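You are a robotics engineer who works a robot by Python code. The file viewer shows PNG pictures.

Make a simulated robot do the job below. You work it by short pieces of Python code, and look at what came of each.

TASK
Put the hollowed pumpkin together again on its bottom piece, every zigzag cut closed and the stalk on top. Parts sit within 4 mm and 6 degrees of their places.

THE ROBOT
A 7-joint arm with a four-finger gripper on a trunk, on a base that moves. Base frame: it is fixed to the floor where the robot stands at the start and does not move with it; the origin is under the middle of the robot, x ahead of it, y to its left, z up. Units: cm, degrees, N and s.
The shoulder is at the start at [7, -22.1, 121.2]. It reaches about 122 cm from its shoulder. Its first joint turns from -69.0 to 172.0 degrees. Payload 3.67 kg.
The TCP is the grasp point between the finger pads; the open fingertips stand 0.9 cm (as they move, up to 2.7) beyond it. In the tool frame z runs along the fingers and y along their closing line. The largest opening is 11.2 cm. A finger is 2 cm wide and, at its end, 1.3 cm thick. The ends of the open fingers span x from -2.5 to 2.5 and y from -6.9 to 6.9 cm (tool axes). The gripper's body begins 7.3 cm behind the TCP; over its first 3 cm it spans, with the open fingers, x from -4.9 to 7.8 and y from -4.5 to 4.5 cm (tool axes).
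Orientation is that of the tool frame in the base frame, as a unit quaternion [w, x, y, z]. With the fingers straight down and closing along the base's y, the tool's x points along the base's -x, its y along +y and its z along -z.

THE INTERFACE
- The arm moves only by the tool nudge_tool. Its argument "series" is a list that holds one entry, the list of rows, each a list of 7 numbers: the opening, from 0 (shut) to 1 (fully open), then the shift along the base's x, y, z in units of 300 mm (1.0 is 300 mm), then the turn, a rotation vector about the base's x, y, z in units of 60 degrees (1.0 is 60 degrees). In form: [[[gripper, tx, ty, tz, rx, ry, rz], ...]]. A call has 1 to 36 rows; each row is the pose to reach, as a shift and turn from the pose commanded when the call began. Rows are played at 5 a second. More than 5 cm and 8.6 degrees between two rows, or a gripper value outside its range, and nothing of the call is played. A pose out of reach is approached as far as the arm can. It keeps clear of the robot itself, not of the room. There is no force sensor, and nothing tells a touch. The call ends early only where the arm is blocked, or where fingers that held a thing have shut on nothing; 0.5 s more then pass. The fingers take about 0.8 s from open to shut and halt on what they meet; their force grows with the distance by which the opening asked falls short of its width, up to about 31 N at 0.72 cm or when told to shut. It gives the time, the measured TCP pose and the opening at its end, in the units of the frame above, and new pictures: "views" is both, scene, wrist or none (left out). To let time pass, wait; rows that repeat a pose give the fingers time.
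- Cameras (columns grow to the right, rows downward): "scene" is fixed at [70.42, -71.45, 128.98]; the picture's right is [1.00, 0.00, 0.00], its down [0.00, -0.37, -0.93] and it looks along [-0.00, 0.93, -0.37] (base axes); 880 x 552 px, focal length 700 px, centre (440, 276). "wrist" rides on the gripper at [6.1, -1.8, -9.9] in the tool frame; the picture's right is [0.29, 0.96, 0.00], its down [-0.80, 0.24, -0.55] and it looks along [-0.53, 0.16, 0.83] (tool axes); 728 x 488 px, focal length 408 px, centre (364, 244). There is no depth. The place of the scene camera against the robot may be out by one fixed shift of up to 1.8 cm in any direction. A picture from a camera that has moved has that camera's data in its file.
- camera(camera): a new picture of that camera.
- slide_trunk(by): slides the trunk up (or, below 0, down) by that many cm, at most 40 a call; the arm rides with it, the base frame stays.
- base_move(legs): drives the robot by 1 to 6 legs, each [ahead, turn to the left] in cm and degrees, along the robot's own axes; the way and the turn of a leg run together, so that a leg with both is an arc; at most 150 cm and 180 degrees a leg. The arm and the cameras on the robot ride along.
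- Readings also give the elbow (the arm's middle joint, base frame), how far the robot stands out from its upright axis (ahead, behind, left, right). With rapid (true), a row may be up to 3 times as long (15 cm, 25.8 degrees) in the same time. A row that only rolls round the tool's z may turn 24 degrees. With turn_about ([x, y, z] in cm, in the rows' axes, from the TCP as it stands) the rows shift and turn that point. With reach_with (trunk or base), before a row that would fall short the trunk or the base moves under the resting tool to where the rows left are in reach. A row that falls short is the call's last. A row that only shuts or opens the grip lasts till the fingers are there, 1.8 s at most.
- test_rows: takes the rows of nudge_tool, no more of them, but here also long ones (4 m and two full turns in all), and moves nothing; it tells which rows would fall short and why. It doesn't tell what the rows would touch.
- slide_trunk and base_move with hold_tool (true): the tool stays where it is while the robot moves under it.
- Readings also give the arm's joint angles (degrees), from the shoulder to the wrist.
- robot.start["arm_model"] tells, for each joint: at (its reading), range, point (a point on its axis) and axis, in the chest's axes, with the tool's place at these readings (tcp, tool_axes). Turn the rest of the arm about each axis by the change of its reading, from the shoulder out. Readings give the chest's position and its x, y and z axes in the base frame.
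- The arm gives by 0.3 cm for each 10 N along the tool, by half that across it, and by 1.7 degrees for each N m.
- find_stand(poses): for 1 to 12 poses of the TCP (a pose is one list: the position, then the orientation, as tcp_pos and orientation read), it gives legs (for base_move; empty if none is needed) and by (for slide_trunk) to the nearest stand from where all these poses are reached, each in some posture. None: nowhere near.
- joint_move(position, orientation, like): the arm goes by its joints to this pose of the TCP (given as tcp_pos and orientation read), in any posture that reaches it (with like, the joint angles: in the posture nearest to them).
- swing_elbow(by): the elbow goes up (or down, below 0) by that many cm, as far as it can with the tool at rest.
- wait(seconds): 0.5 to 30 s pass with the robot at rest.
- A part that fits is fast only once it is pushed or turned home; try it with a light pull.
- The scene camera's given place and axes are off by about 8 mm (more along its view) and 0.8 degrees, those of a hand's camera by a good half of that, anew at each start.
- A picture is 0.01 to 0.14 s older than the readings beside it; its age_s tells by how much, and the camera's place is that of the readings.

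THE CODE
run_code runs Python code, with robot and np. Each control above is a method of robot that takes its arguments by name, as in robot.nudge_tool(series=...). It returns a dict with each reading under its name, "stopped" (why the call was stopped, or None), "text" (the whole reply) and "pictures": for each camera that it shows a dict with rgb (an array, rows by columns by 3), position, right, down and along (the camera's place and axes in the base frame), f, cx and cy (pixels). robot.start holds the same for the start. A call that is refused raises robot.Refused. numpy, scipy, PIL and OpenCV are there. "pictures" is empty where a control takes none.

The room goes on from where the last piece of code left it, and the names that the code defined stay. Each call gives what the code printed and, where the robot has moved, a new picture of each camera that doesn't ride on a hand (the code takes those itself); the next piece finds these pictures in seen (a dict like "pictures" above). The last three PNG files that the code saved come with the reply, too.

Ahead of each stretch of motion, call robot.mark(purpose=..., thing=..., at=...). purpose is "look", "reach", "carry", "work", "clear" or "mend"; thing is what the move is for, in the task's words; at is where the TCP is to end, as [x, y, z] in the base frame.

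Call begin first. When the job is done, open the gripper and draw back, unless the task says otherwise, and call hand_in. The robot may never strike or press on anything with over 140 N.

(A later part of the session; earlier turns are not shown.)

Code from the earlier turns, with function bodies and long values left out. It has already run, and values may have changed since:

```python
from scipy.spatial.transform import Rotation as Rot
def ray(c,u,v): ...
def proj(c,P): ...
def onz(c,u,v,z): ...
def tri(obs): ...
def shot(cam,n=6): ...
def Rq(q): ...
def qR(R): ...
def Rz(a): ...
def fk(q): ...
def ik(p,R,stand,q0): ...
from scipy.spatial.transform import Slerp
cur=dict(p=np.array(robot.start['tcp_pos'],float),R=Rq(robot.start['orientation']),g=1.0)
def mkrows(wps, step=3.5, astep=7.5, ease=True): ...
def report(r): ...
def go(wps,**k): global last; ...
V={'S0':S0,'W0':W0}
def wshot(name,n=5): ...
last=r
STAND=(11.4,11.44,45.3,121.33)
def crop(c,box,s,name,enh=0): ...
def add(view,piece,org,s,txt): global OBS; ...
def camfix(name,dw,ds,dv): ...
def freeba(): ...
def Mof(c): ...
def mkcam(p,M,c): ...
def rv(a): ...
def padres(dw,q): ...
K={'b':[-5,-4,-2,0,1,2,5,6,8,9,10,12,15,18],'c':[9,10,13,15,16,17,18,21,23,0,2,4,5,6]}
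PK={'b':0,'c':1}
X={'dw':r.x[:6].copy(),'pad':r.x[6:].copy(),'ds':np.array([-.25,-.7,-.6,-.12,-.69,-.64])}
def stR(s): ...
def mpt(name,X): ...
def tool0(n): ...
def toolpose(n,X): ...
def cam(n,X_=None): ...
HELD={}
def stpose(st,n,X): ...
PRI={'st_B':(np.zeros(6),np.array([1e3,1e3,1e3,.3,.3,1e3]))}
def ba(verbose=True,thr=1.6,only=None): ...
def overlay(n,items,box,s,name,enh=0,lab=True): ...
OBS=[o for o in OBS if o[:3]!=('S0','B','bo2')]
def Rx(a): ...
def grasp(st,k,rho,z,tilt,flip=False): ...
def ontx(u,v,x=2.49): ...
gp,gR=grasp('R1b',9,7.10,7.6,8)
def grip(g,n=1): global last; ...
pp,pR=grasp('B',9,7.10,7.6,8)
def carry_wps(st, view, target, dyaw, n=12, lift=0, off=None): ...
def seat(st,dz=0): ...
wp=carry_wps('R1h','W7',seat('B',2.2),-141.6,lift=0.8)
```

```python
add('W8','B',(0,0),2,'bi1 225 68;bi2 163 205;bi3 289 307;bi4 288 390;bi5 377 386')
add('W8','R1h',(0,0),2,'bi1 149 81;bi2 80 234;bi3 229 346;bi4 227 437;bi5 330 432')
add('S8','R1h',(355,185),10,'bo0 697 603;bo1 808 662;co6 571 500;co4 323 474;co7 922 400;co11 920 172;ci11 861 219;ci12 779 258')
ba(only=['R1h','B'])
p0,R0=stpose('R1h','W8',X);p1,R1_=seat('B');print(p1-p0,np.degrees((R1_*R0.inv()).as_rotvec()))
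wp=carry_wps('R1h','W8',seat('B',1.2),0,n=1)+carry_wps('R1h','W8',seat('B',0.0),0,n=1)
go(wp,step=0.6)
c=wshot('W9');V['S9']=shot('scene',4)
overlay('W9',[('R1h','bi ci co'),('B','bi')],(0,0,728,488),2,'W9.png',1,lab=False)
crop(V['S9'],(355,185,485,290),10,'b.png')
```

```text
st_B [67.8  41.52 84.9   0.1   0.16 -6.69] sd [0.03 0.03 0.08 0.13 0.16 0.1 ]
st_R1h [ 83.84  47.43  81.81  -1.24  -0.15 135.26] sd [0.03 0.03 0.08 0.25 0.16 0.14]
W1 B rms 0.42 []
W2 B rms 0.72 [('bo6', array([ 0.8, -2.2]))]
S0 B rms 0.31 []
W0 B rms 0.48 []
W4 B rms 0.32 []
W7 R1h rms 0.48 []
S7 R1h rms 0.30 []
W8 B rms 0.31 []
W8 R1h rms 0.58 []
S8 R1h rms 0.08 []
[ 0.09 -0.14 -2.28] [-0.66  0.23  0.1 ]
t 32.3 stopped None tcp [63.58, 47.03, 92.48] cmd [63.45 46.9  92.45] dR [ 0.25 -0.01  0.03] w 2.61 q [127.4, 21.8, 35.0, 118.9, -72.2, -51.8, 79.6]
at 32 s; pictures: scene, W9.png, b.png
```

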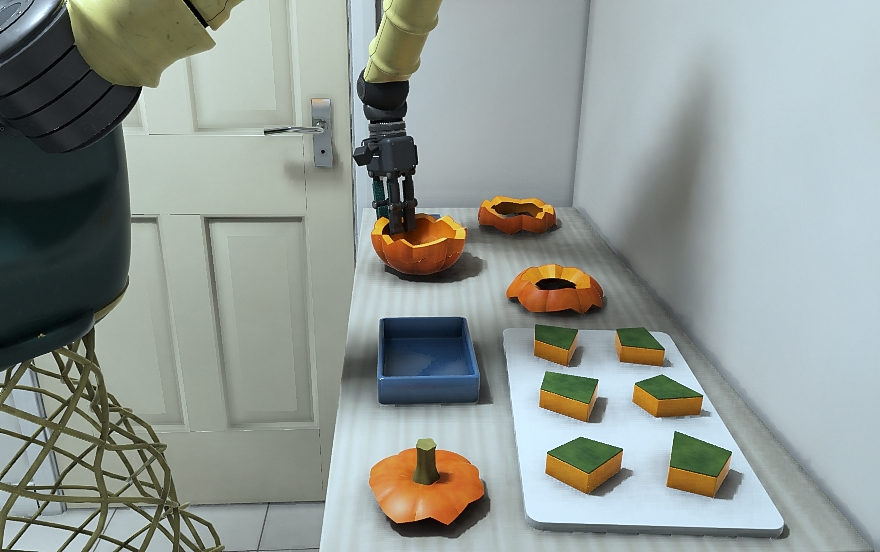

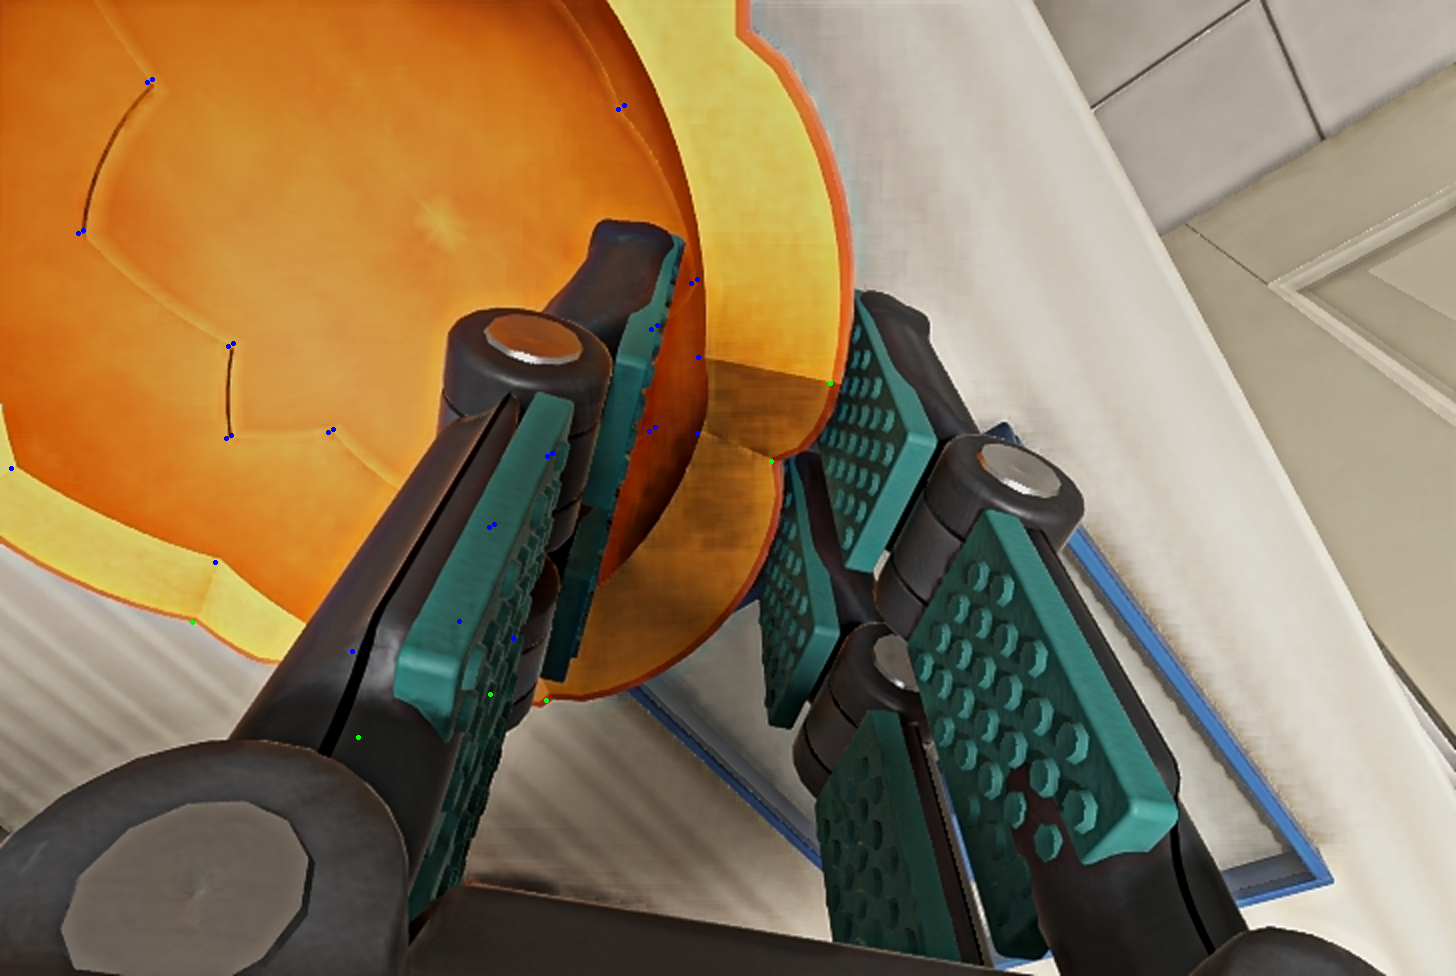

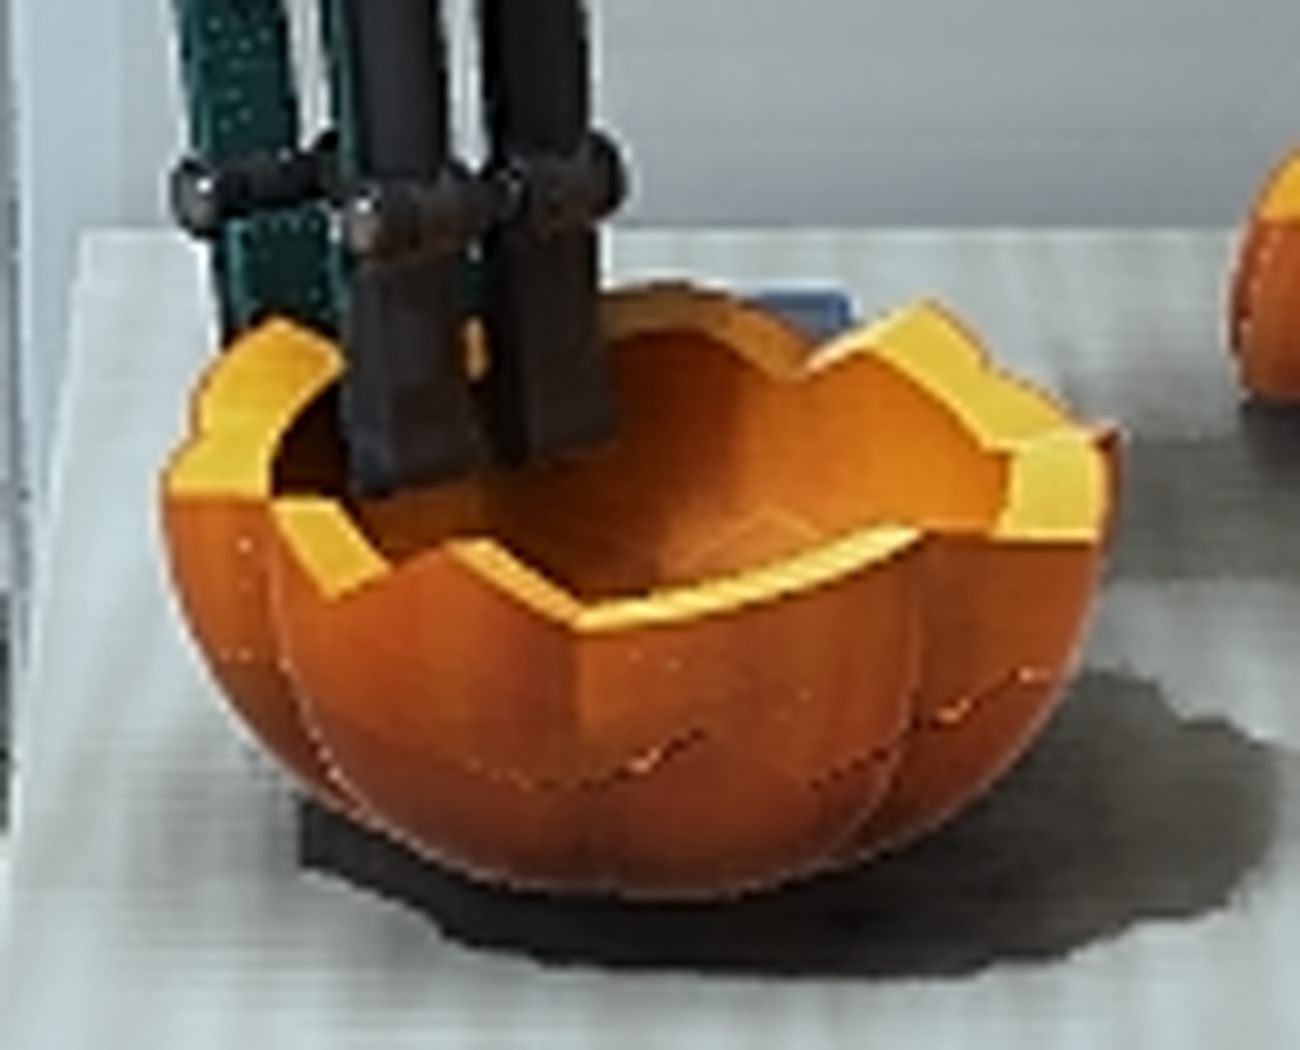

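```python
V['S9']=shot('scene',10)
crop(V['S9'],(470,188,565,245),14,'a.png')
crop(V['W3'],(495,120,728,350),4,'b.png',1)
crop(V['W4'],(0,125,170,380),4,'c.png',1)
```

```text
at 32 s; pictures: a.png, b.png, c.png
```

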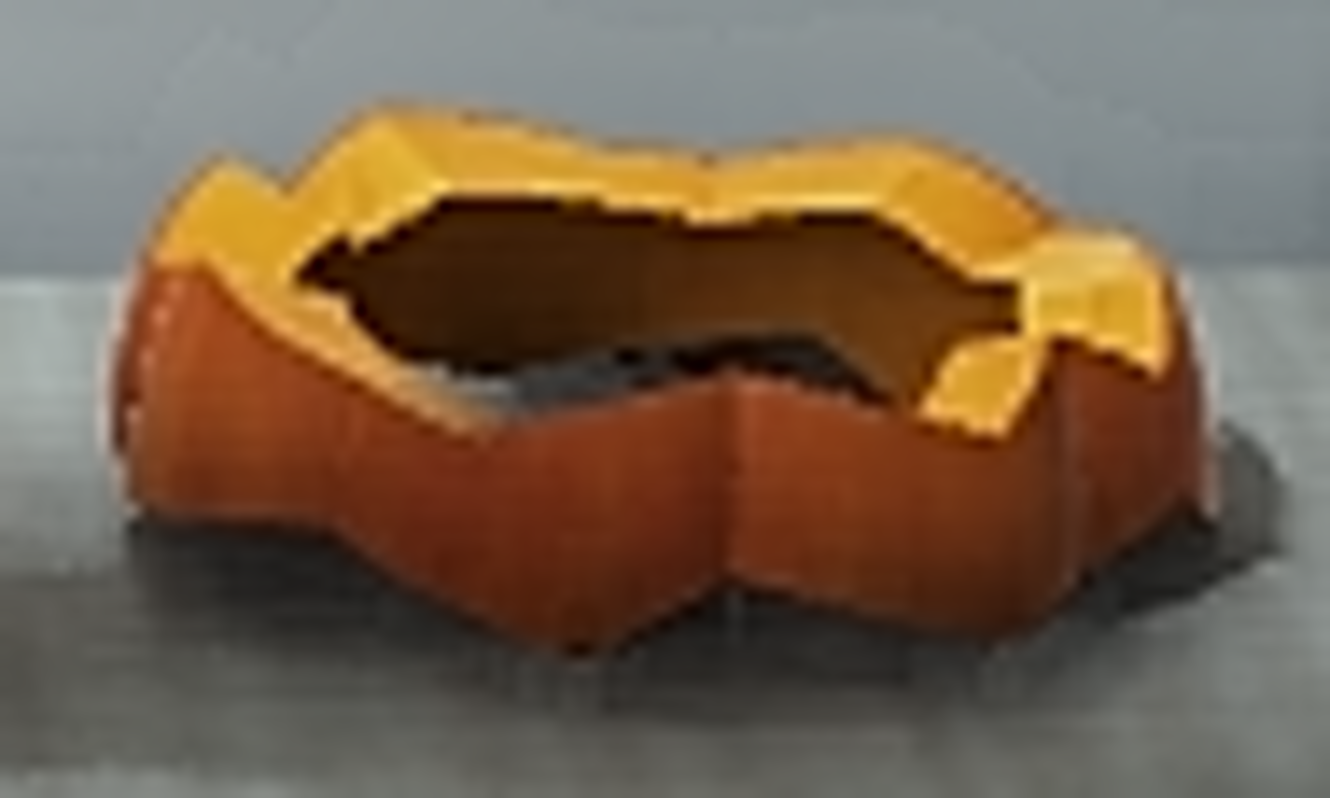

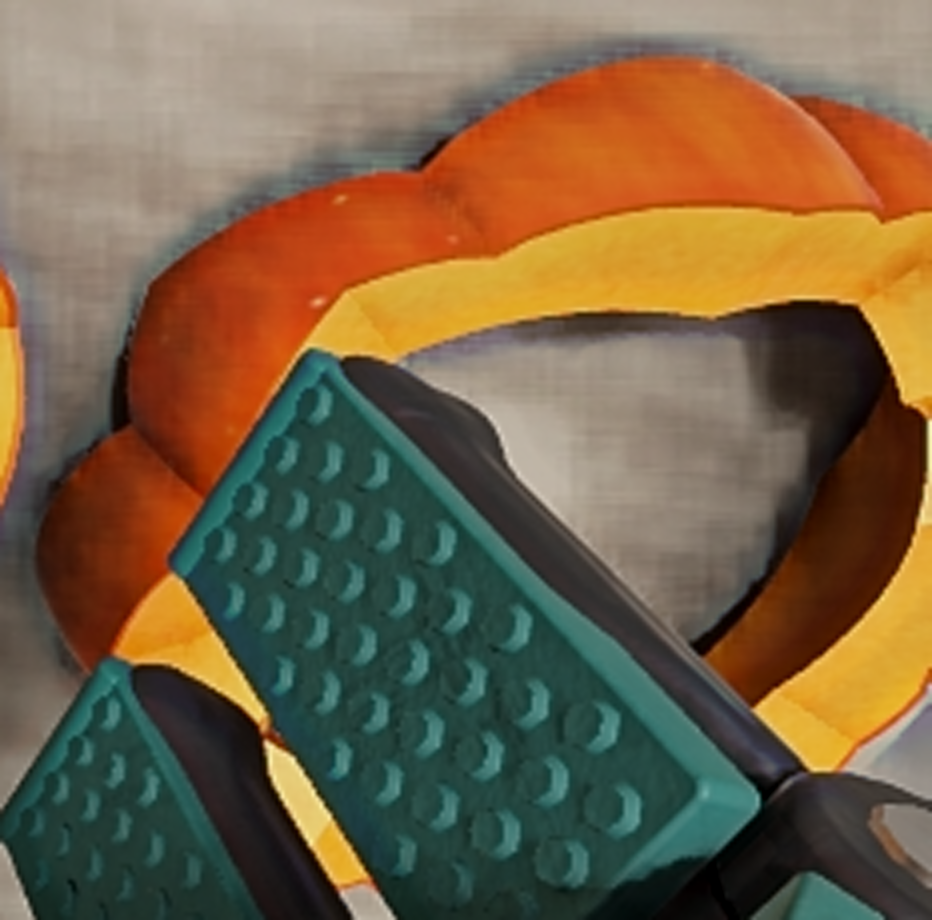

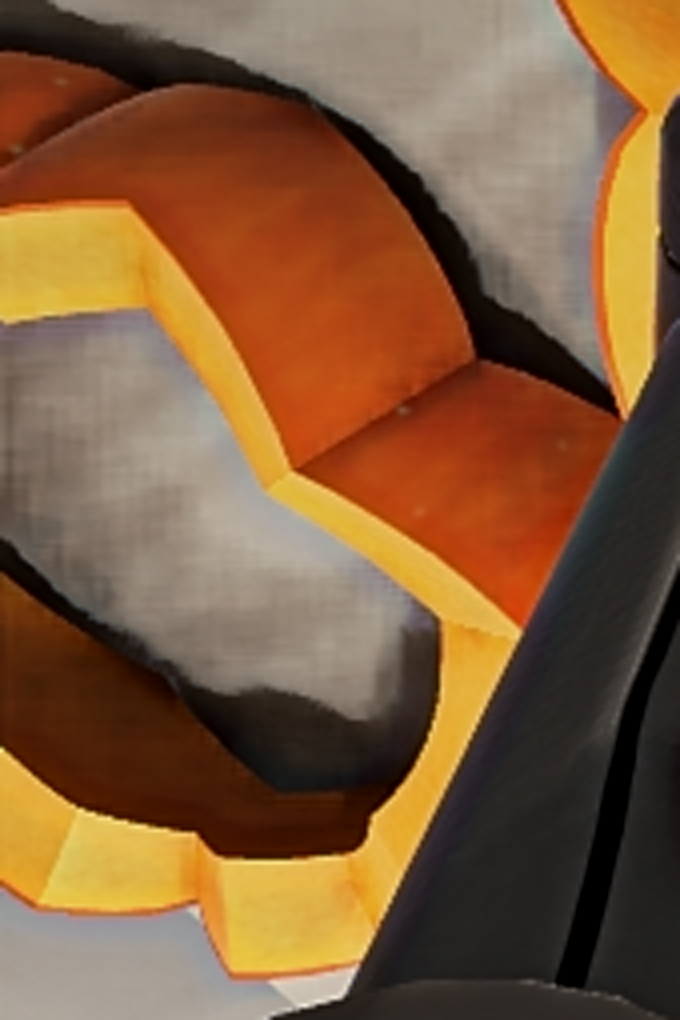

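```python
X['st_R2']=np.array([87.5,69,78.8,0,0,-90.])
PRI['st_R2']=(np.array([0,0,84.92-6.13,0,0,0]),np.array([1e3,1e3,.15,.3,.3,1e3]))
add('S9','R2',(470,188),14,'co7 330 525;co8 580 660;co9 735 590;co10 995 645;co11 1195 505')
add('W3','R2',(495,120),4,'co7 422 172;co8 148 286;co9 131 426')
add('W4','R2',(0,125),4,'co9 476 360;co10 312 102')
ba(only=['R2'])
def loc(st,obs):
    P,e=tri([(cam(n),o[0]+u/s,o[1]+v/s) for n,o,s,u,v in obs]);p,R=stpose(st,None,X);d=R.inv().apply(P-p)
    print('k %.2f rho %.2f z %.2f'%(np.degrees(np.arctan2(d[1],d[0]))/15%24,np.hypot(*d[:2]),d[2]),e)
s9=('S9',(470,188),14);w3=('W3',(495,120),4);w4=('W4',(0,125),4)
loc('R2',[s9+(735,372),w4+(292,470)])
loc('R2',[s9+(1003,437),w4+(131,205)])
loc('R2',[s9+(920,415),w4+(148,309)])
loc('R2',[s9+(470,436),w4+(520,637),w3+(345,292)])
loc('R2',[s9+(222,157),w4+(230,976)])
loc('R2',[s9+(385,103),w4+(38,908)])
loc('R2',[s9+(445,198),w4+(78,808)])
loc('R2',[s9+(205,262),w3+(790,213)])
def locz(st,n,o,s,u,v,z):
    p,R=stpose(st,None,X);d=R.inv().apply(onz(cam(n),o[0]+u/s,o[1]+v/s,p[2]+z)-p)
    print((u,v),'k %.2f rho %.2f z %.2f'%(np.degrees(np.arctan2(d[1],d[0]))/15%24,np.hypot(*d[:2]),d[2]))
overlay('S9',[('R2','co ci')],(470,188,565,245),14,'a.png')
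```

```text
st_R2 [ 87.64  67.46  78.79  -0.08   0.06 -89.1 ] sd [0.1  0.1  0.09 0.29 0.27 0.57]
S9 R2 rms 0.52 []
W3 R2 rms 0.74 []
W4 R2 rms 0.52 []
k 23.99 rho 6.78 z 10.26 [array([-0., -0.]), array([-0. , -0.1])]
k 1.99 rho 7.69 z 9.31 [array([-0.2, -0. ]), array([-0.4, -0.5])]
k 1.81 rho 6.11 z 9.26 [array([-0.4, -0.1]), array([-0.8, -1.3])]
k 22.03 rho 7.49 z 9.19 [array([-0.1,  0.1]), array([1.2, 0.4]), array([0.1, 1.5])]
k 16.15 rho 7.23 z 10.52 [array([0.1, 0.1]), array([-0.2,  0.5])]
k 14.41 rho 6.38 z 10.90 [array([0.1, 0.2]), array([-0.3,  0.7])]
k 14.02 rho 5.60 z 9.51 [array([0.1, 0.1]), array([-0.1,  0.6])]
k 19.14 rho 7.38 z 10.50 [array([ 0.3, -0. ]), array([ 0.8, -1.1])]
at 32 s; pictures: a.png
```

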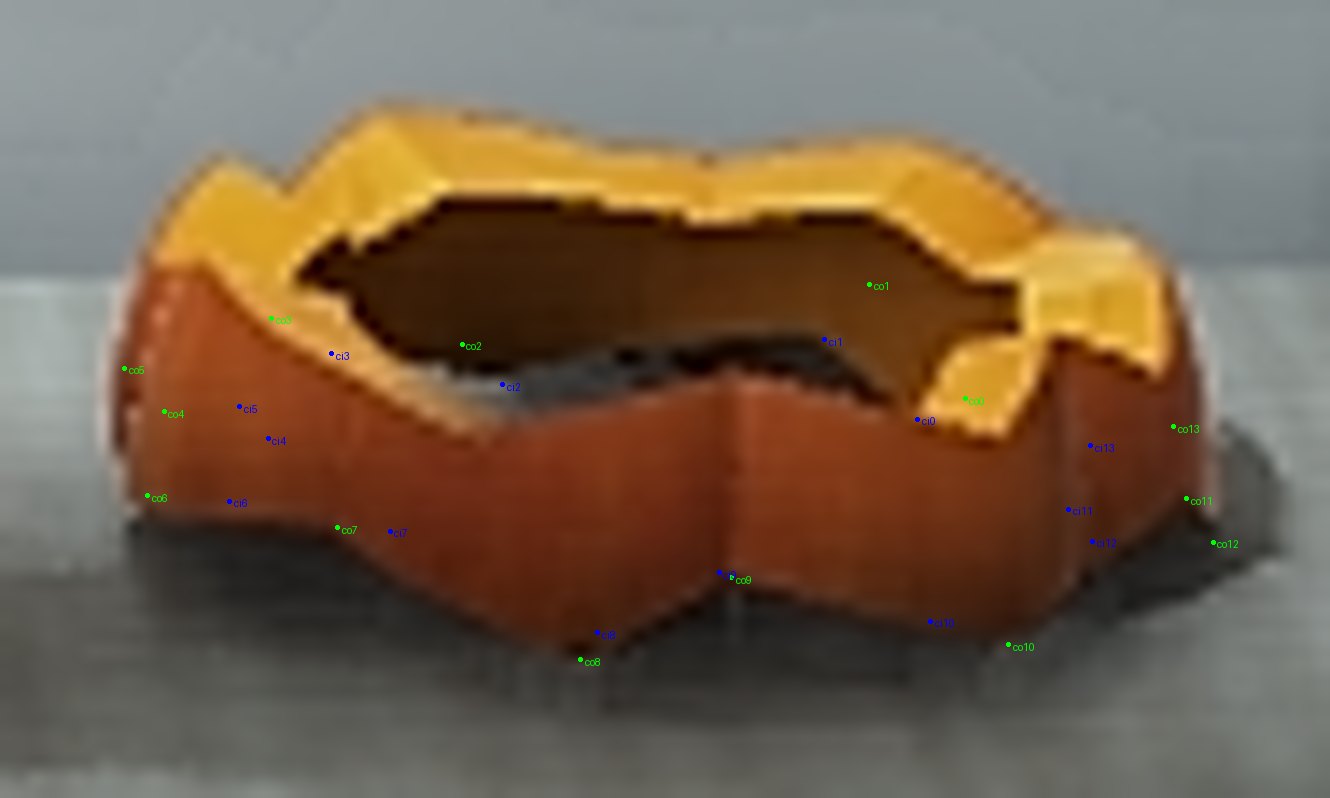

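```python
for u,v,z in [(1055,342,10.3),(1165,375,9.3),(1135,240,10.45),(1060,235,9.3),(925,140,10.45),(875,212,9.6),(710,160,9.2),(710,222,8.8)]: locz('R2',*s9,u,v,z)
for u,v,z in [(718,317,9.6),(860,305,8.8),(902,402,9.6),(926,418,8.8),(756,707,8.8),(850,760,9.3),(338,888,9.3),(395,352,8.8)]: locz('R2',*w3,u,v,z)
for u,v,z in [(267,490,9.6),(441,620,8.8),(369,820,9.6),(360,852,8.8),(215,857,9.6),(198,832,8.8),(198,905,9.2),(38,908,10.45)]: locz('R2',*w4,u,v,z)
crop(V['W2'],(465,280,645,440),6,'b.png',1)
crop(V['W1b'],(445,380,575,488),8,'c.png',1)
```

```text
(1055, 342) k 2.80 rho 7.10 z 10.30
(1165, 375) k 4.16 rho 7.57 z 9.30
(1135, 240) k 5.75 rho 6.73 z 10.46
(1060, 235) k 8.09 rho 7.49 z 9.31
(925, 140) k 9.25 rho 6.73 z 10.46
(875, 212) k 9.22 rho 5.39 z 9.61
(710, 160) k 11.25 rho 8.56 z 9.21
(710, 222) k 11.15 rho 6.42 z 8.81
(718, 317) k 18.86 rho 5.21 z 9.59
(860, 305) k 16.94 rho 5.87 z 8.80
(902, 402) k 16.01 rho 5.29 z 9.60
(926, 418) k 15.03 rho 5.91 z 8.80
(756, 707) k 10.84 rho 6.03 z 8.81
(850, 760) k 10.96 rho 8.00 z 9.31
(338, 888) k 6.22 rho 7.74 z 9.31
(395, 352) k 21.96 rho 5.74 z 8.79
(267, 490) k 23.96 rho 5.10 z 9.59
(441, 620) k 21.90 rho 5.64 z 8.79
(369, 820) k 18.87 rho 5.27 z 9.59
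(360, 852) k 17.32 rho 5.93 z 8.79
(215, 857) k 15.94 rho 5.35 z 9.60
(198, 832) k 15.06 rho 5.93 z 8.80
(198, 905) k 15.11 rho 7.40 z 9.20
(38, 908) k 14.15 rho 7.20 z 10.45
at 32 s; pictures: b.png, c.png
```

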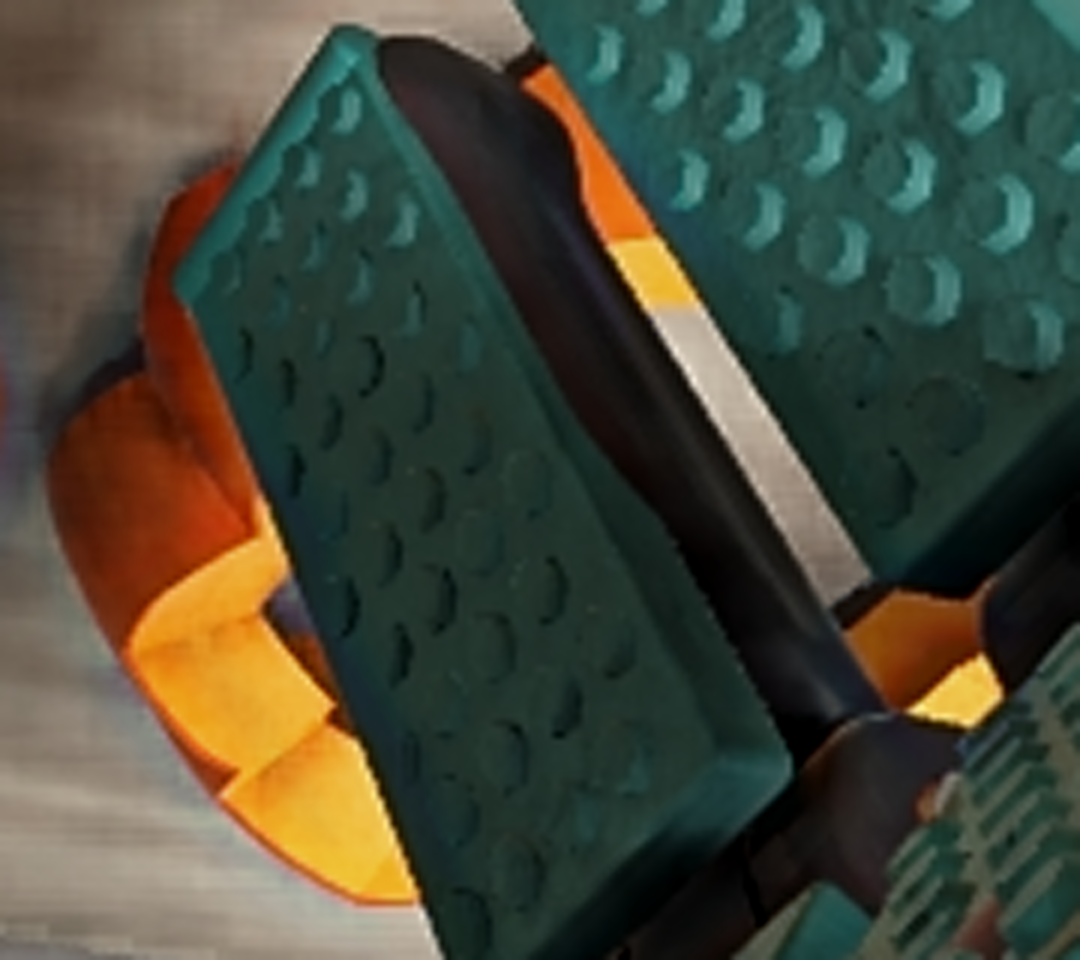

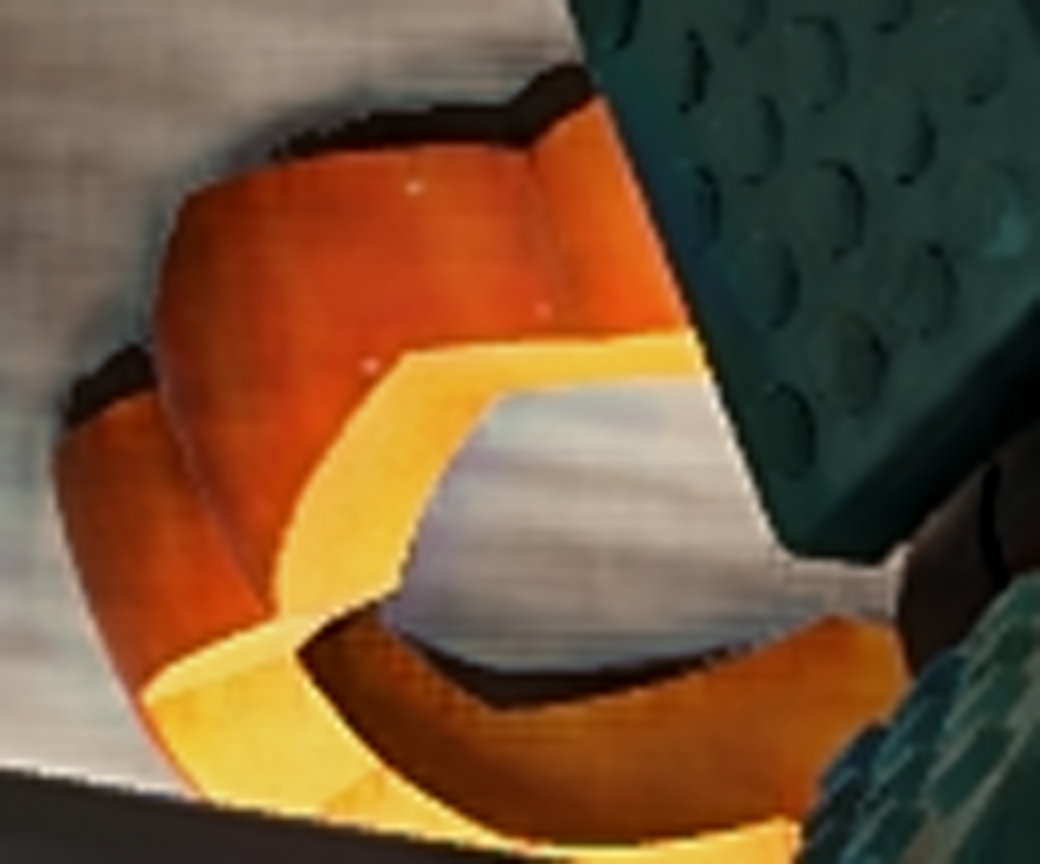

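```python
K['d']=[0,2,3,4,6,8,9,11,14,15,16,17,19,22];PK['d']=0
X['cut_d']=np.array([5.3,9.6,5.9,8.8,7.25,10.45,7.7,9.3,6.8,10.3,7.3,9.2])
add('S9','R2',(470,188),14,'do0 735 372;do1 1003 437;do2 1055 342;do3 1165 375;do13 470 436;do10 222 157;di8 445 198;do12 205 262;di7 710 222;di6 875 212;ci1 820 338')
add('W3','R2',(495,120),4,'do13 345 292;di13 395 354;di12 718 317;di11 860 305;di10 902 402;di9 926 418;di7 756 707;do7 850 760;do4 338 888')
add('W4','R2',(0,125),4,'do0 292 470;di0 267 490;do1 131 205;di1 148 309;do13 520 637;di13 441 620;di12 369 820;di10 215 857;do10 230 976;di9 198 832;do9 198 905;do8 38 908;di8 78 808')
add('W2','R2',(465,280),6,'do0 256 536;do1 125 652;di1 263 613;do2 240 771;di2 337 707;do3 219 798')
add('W1b','R2',(445,380),8,'co7 530 148;co8 186 197;do13 405 353;di13 497 398;do0 275 615;di0 401 592;do1 141 695;di1 296 651;ci12 497 712;ci0 838 615')
ba(only=['R2','cut_d','dw'])
overlay('W3',[('R2','co ci do di')],(495,120,728,350),4,'b.png')
```

```text
cut_d [ 5.2   9.7   5.76  8.91  7.28 10.42  7.68  9.27  6.82 10.24  7.42  9.17] sd 
dw [ 0.13  0.22  0.58  0.28 -0.07  0.18] sd [0.04 0.02 0.08 0.06 0.08 0.07]
st_R2 [ 87.55  67.57  78.76   0.02   0.01 -88.4 ] sd [0.05 0.07 0.08 0.15 0.15 0.13]
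S9 R2 rms 0.41 []
W3 R2 rms 2.28 [('di12', array([-1.8,  0.3])), ('di7', array([ 3.5, -3.6])), ('do7', array([ 0. , -3.6])), ('do4', array([ 8.7, -0.3]))]
W4 R2 rms 0.95 [('do13', array([3.8, 2.2]))]
W2 R2 rms 0.62 []
W1b R2 rms 4.45 [('ci12', array([-15.8, -11.9]))]
at 32 s; pictures: b.png
```

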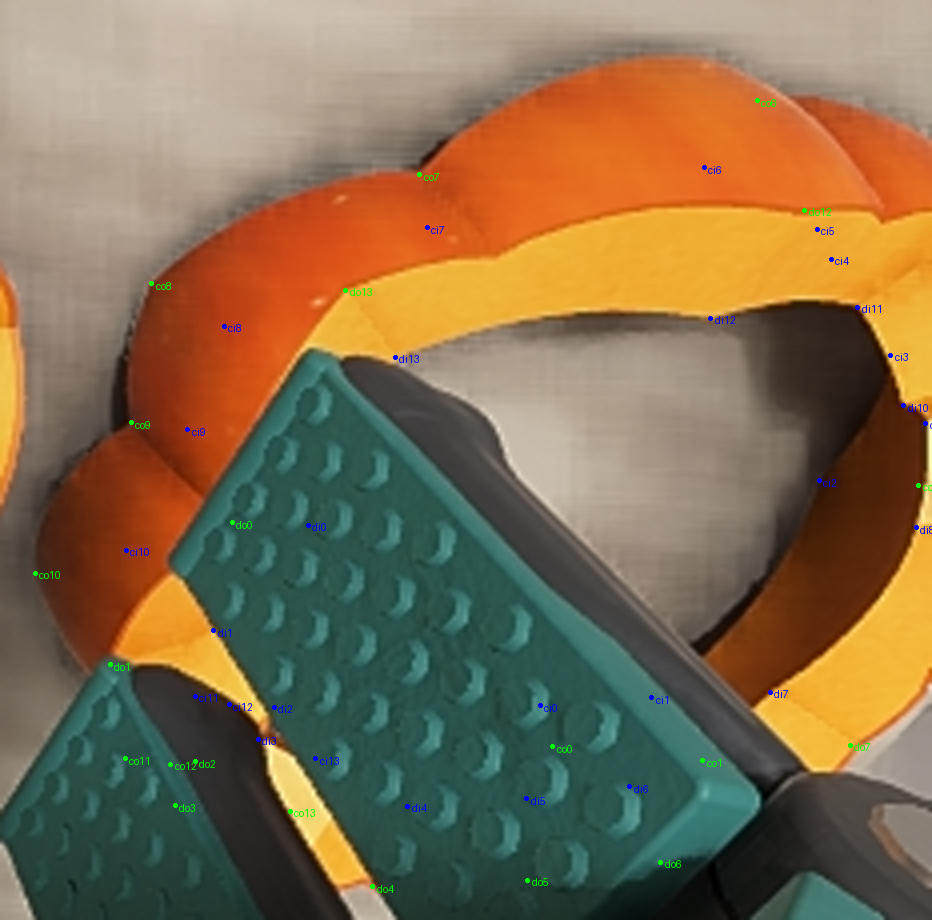

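```python
def drop(*ks):
    global OBS
    OBS=[o for o in OBS if o[:3] not in ks]
drop(('W3','R2','di7'),('W3','R2','do7'),('W3','R2','do4'),('W4','R2','do13'),('W1b','R2','ci12'))
add('W1b','R2',(445,380),8,'ci13 497 712')
ba(only=['R2'])
gp,gR=grasp('R2',15,5.78,10.38,-20);pp,pR=grasp('B',15,5.78,10.38,-20)
q0=np.array(last['joint angles']);print(gp,ik(gp,gR,STAND,q0));print(pp,ik(pp,pR,STAND,q0))
up=cur['p']-cur['R'].apply([0,0,5.0])
robot.mark(purpose='clear',thing='lowest pumpkin ring',at=[float(x) for x in up])
grip(0.41,3)
pre=gp-gR.apply([0,0,6.0])
sl=Slerp([0,1],Rot.concatenate([cur['R'],gR]))
wp=[(up,cur['R'],0.41),(up+(pre-up)*0.12+[0,0,1.6],sl(0.12),0.41),(up+(pre-up)*0.8+[0,0,2.2],sl(0.85),0.41),(pre,gR,0.41)]
t=robot.test_rows(series=[mkrows(wp)])['text'];print(t)
if t.startswith('every row'):
    robot.mark(purpose='reach',thing='second pumpkin ring',at=[float(x) for x in gp])
    go(wp);c=wshot('W10');V['S10']=shot('scene',4)
    overlay('W10',[('R2','co ci do di')],(0,0,728,488),2,'W10.png',1)
    overlay('S10',[('R2','do di'),('B','co ci')],(355,165,585,295),6,'b.png',lab=False)
```

```text
st_R2 [ 87.51  67.54  78.77  -0.03   0.11 -88.15] sd [0.06 0.08 0.08 0.16 0.16 0.13]
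S9 R2 rms 0.43 []
W3 R2 rms 0.66 [('di12', array([-1.6,  0.1]))]
W4 R2 rms 0.49 []
W2 R2 rms 0.39 []
W1b R2 rms 0.37 []
[83.31 71.5  89.15] (array([ 98.37,  24.38,  59.08,  67.01, -51.81, -58.02,  26.56]), np.float64(0.001863922791859933))
[63.28 37.9  95.29] (array([117.9 ,  45.4 ,  49.02, 120.37, -61.99, -70.37, -25.  ]), np.float64(0.0017044953572785194))
t 33.5 stopped None tcp [63.48, 46.91, 92.54] cmd [63.45 46.9  92.45] dR [0.35 0.03 0.14] w 4.57 q [127.4, 21.9, 34.9, 119.0, -72.2, -51.6, 79.5]
every row is in reach
t 36.4 stopped None tcp [84.88, 70.17, 94.76] cmd [84.82 70.1  94.79] dR [0.18 0.06 0.08] w 4.57 q [103.2, 25.9, 57.4, 68.0, -48.5, -60.6, 25.2]
at 36 s; pictures: scene, W10.png, b.png
```

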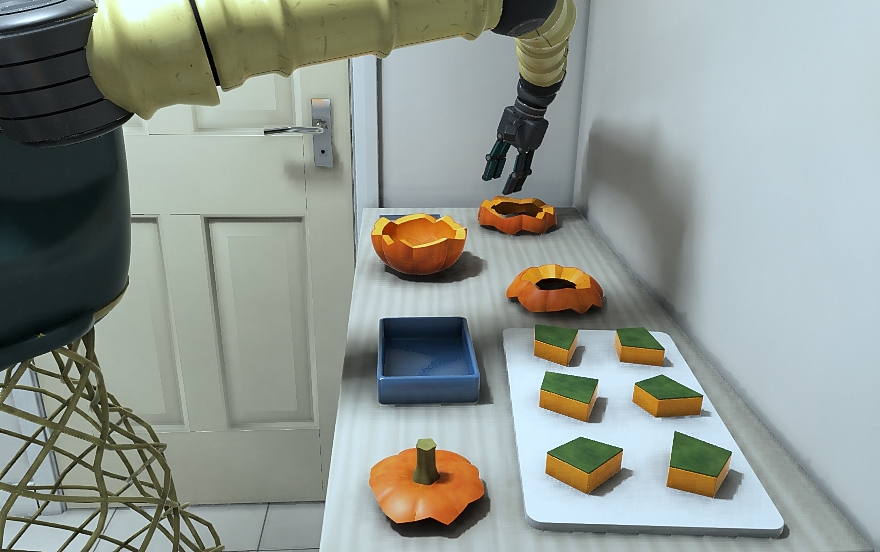

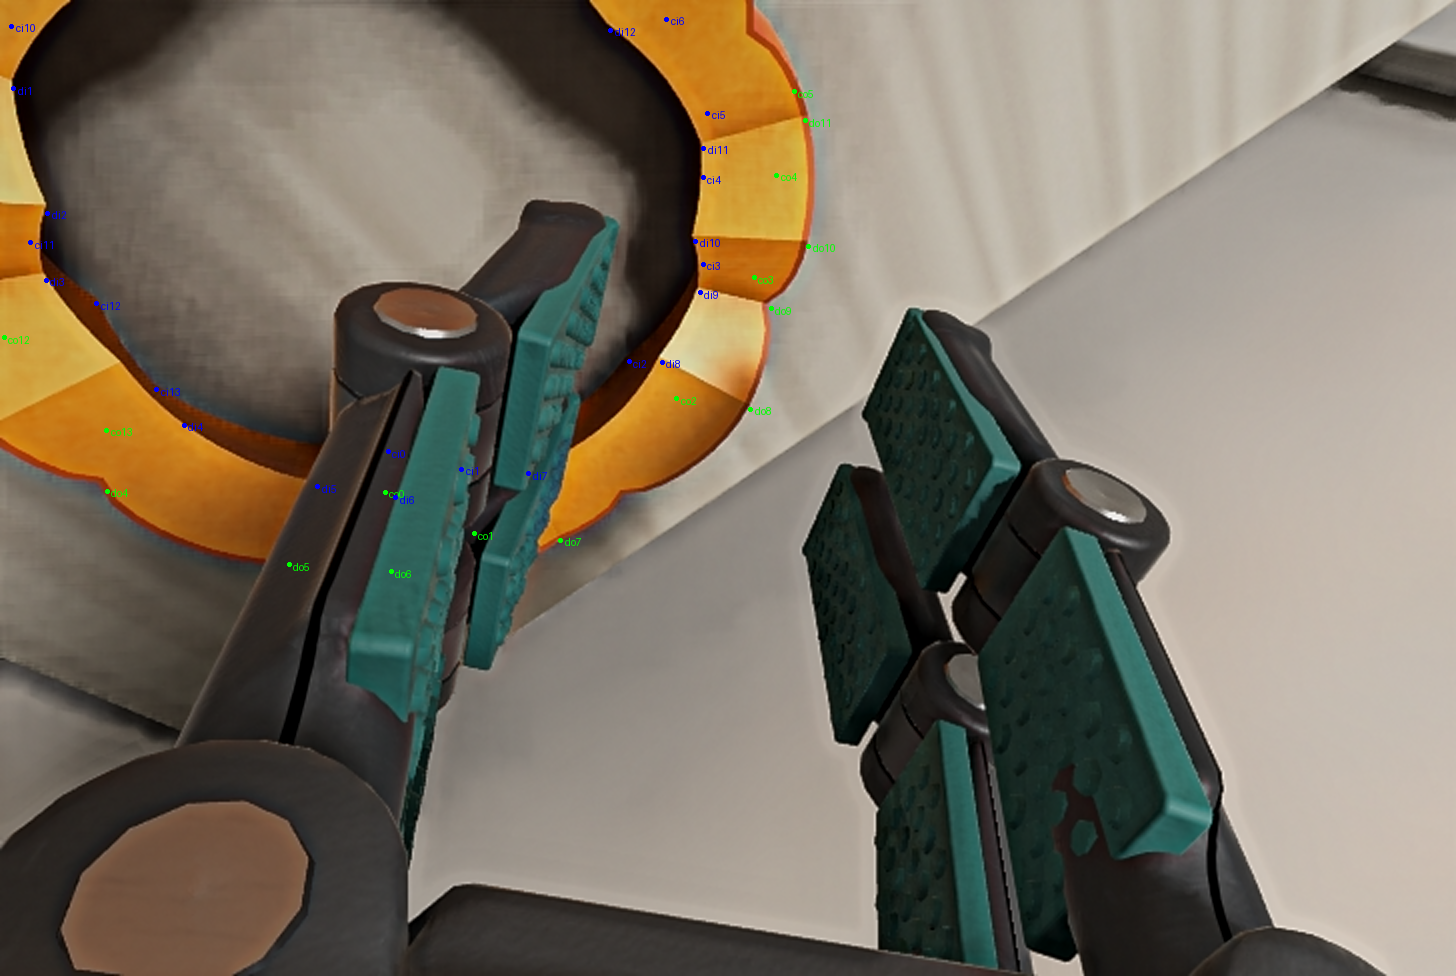

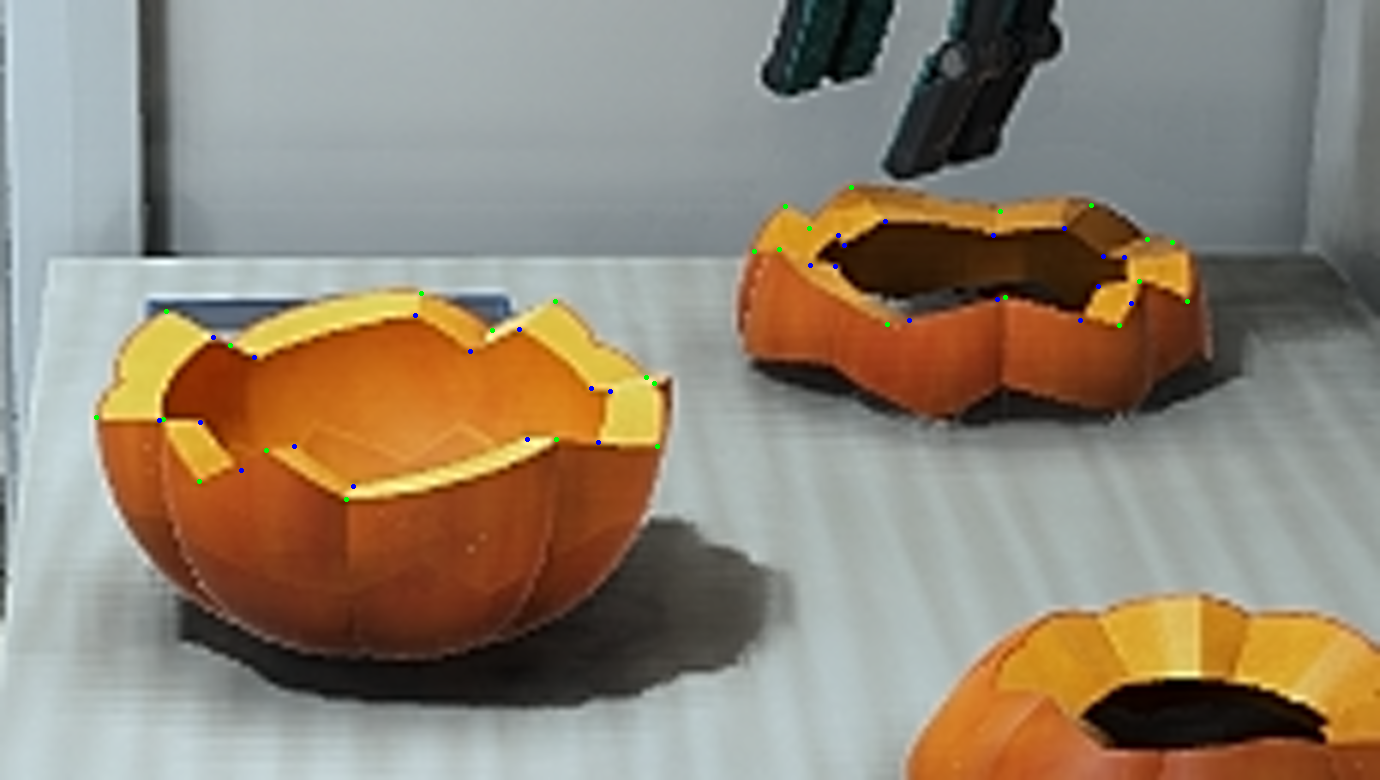

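```python
K['d'][4]=5
add('W10','R2',(0,0),2,'di1 12 80;di2 44 205;di3 43 273;di4 122 362;di8 663 357;do8 751 403;di9 700 287;do9 764 301;di10 694 236;do10 807 240;di11 702 142;do11 803 115')
add('W3','R2',(495,120),4,'do4 338 888')
ba(only=['R2'])
gp,gR=grasp('R2',15,5.78,10.38,-20)
tp,tR=toolpose('W10',X);e=cur['p']-tp;print(e)
go([(gp+e,gR,0.41)],step=2.0)
grip(0.0,2)
c=wshot('W11');V['S11']=shot('scene',4)
overlay('W11',[('R2','co ci do di')],(0,0,728,488),2,'W11.png',1)
```

```text
st_R2 [ 87.5   67.49  78.74  -0.04  -0.04 -88.07] sd [0.04 0.05 0.08 0.15 0.14 0.1 ]
S9 R2 rms 0.44 []
W3 R2 rms 2.63 [('do4', array([-11.4,  -1.2]))]
W4 R2 rms 0.58 []
W2 R2 rms 0.39 []
W1b R2 rms 0.35 []
W10 R2 rms 0.45 []
[-0.06 -0.08  0.02]
t 37.8 stopped None tcp [83.2, 71.4, 89.33] cmd [83.21 71.36 89.14] dR [ 0.18  0.23 -0.1 ] w 4.57 q [99.5, 24.2, 57.1, 67.3, -49.8, -57.0, 25.7]
t 38.7 stopped None tcp [83.18, 71.43, 89.31] cmd [83.21 71.36 89.14] dR [ 0.18  0.23 -0.1 ] w 2.61 q [99.5, 24.1, 57.1, 67.4, -49.8, -57.0, 25.7]
at 39 s; pictures: scene, W11.png
```

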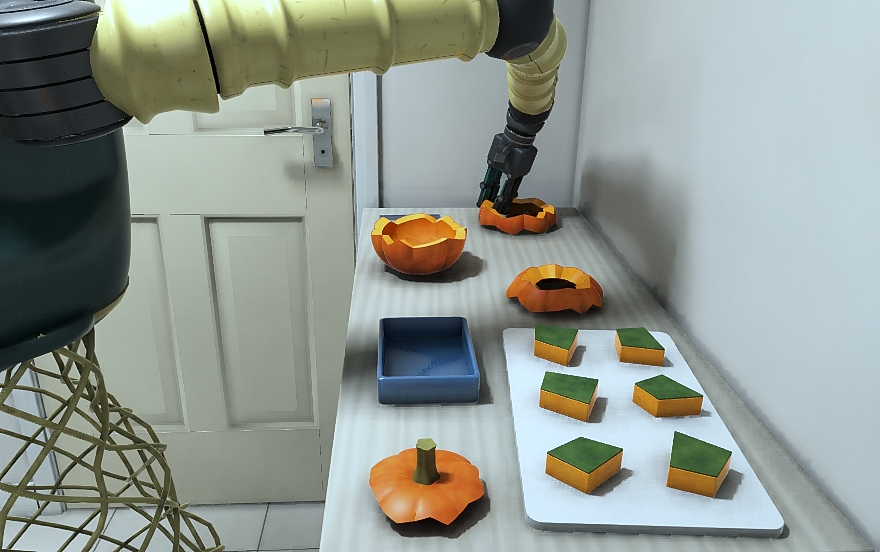

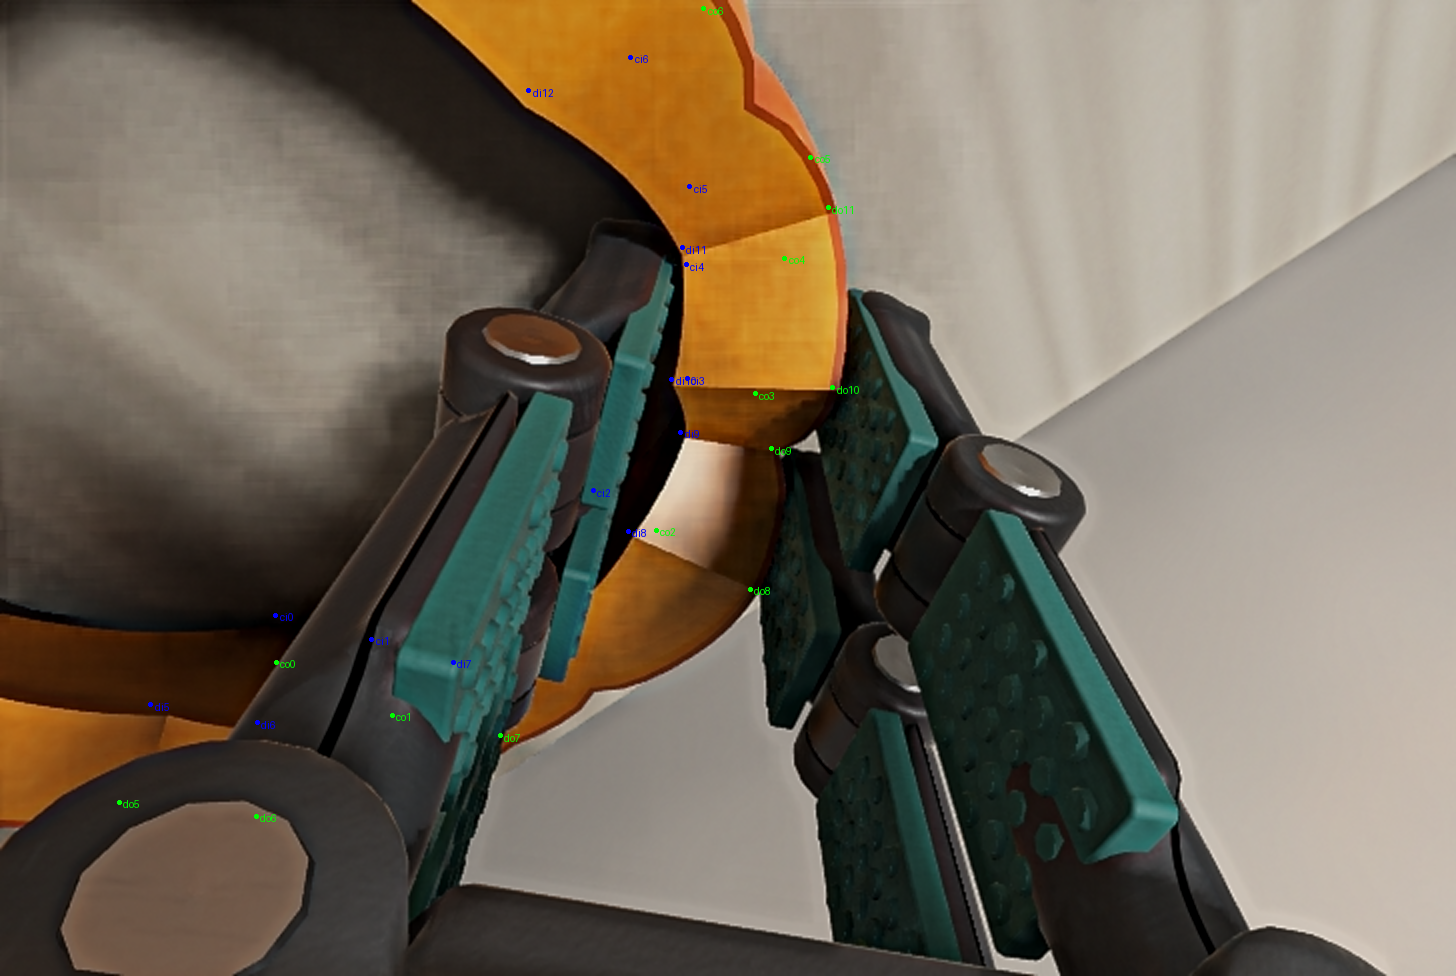

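```python
drop(('W3','R2','do4'))
robot.mark(purpose='carry',thing='second pumpkin ring',at=[float(x) for x in pp])
HELD['R2h']=toolpose('W11',X);X['st_R2h']=X['st_R2'].copy()
go([(cur['p']+[0,0,3.0],cur['R'],0.0),(cur['p']+[-1.5,-3,9.0],cur['R'],0.0)],step=2.5)
c=wshot('W12');V['S12']=shot('scene',6)
overlay('W12',[('R2h','ci do di')],(0,0,728,488),2,'W12.png',1)
overlay('S12',[('R2h','co do di')],(460,140,570,215),12,'b.png')
```

```text
t 40.1 stopped None tcp [81.77, 68.4, 98.09] cmd [81.71 68.36 98.14] dR [ 0.34  0.43 -0.1 ] w 2.61 q [107.5, 28.4, 56.5, 76.0, -49.2, -59.2, 29.8]
at 40 s; pictures: scene, W12.png, b.png
```

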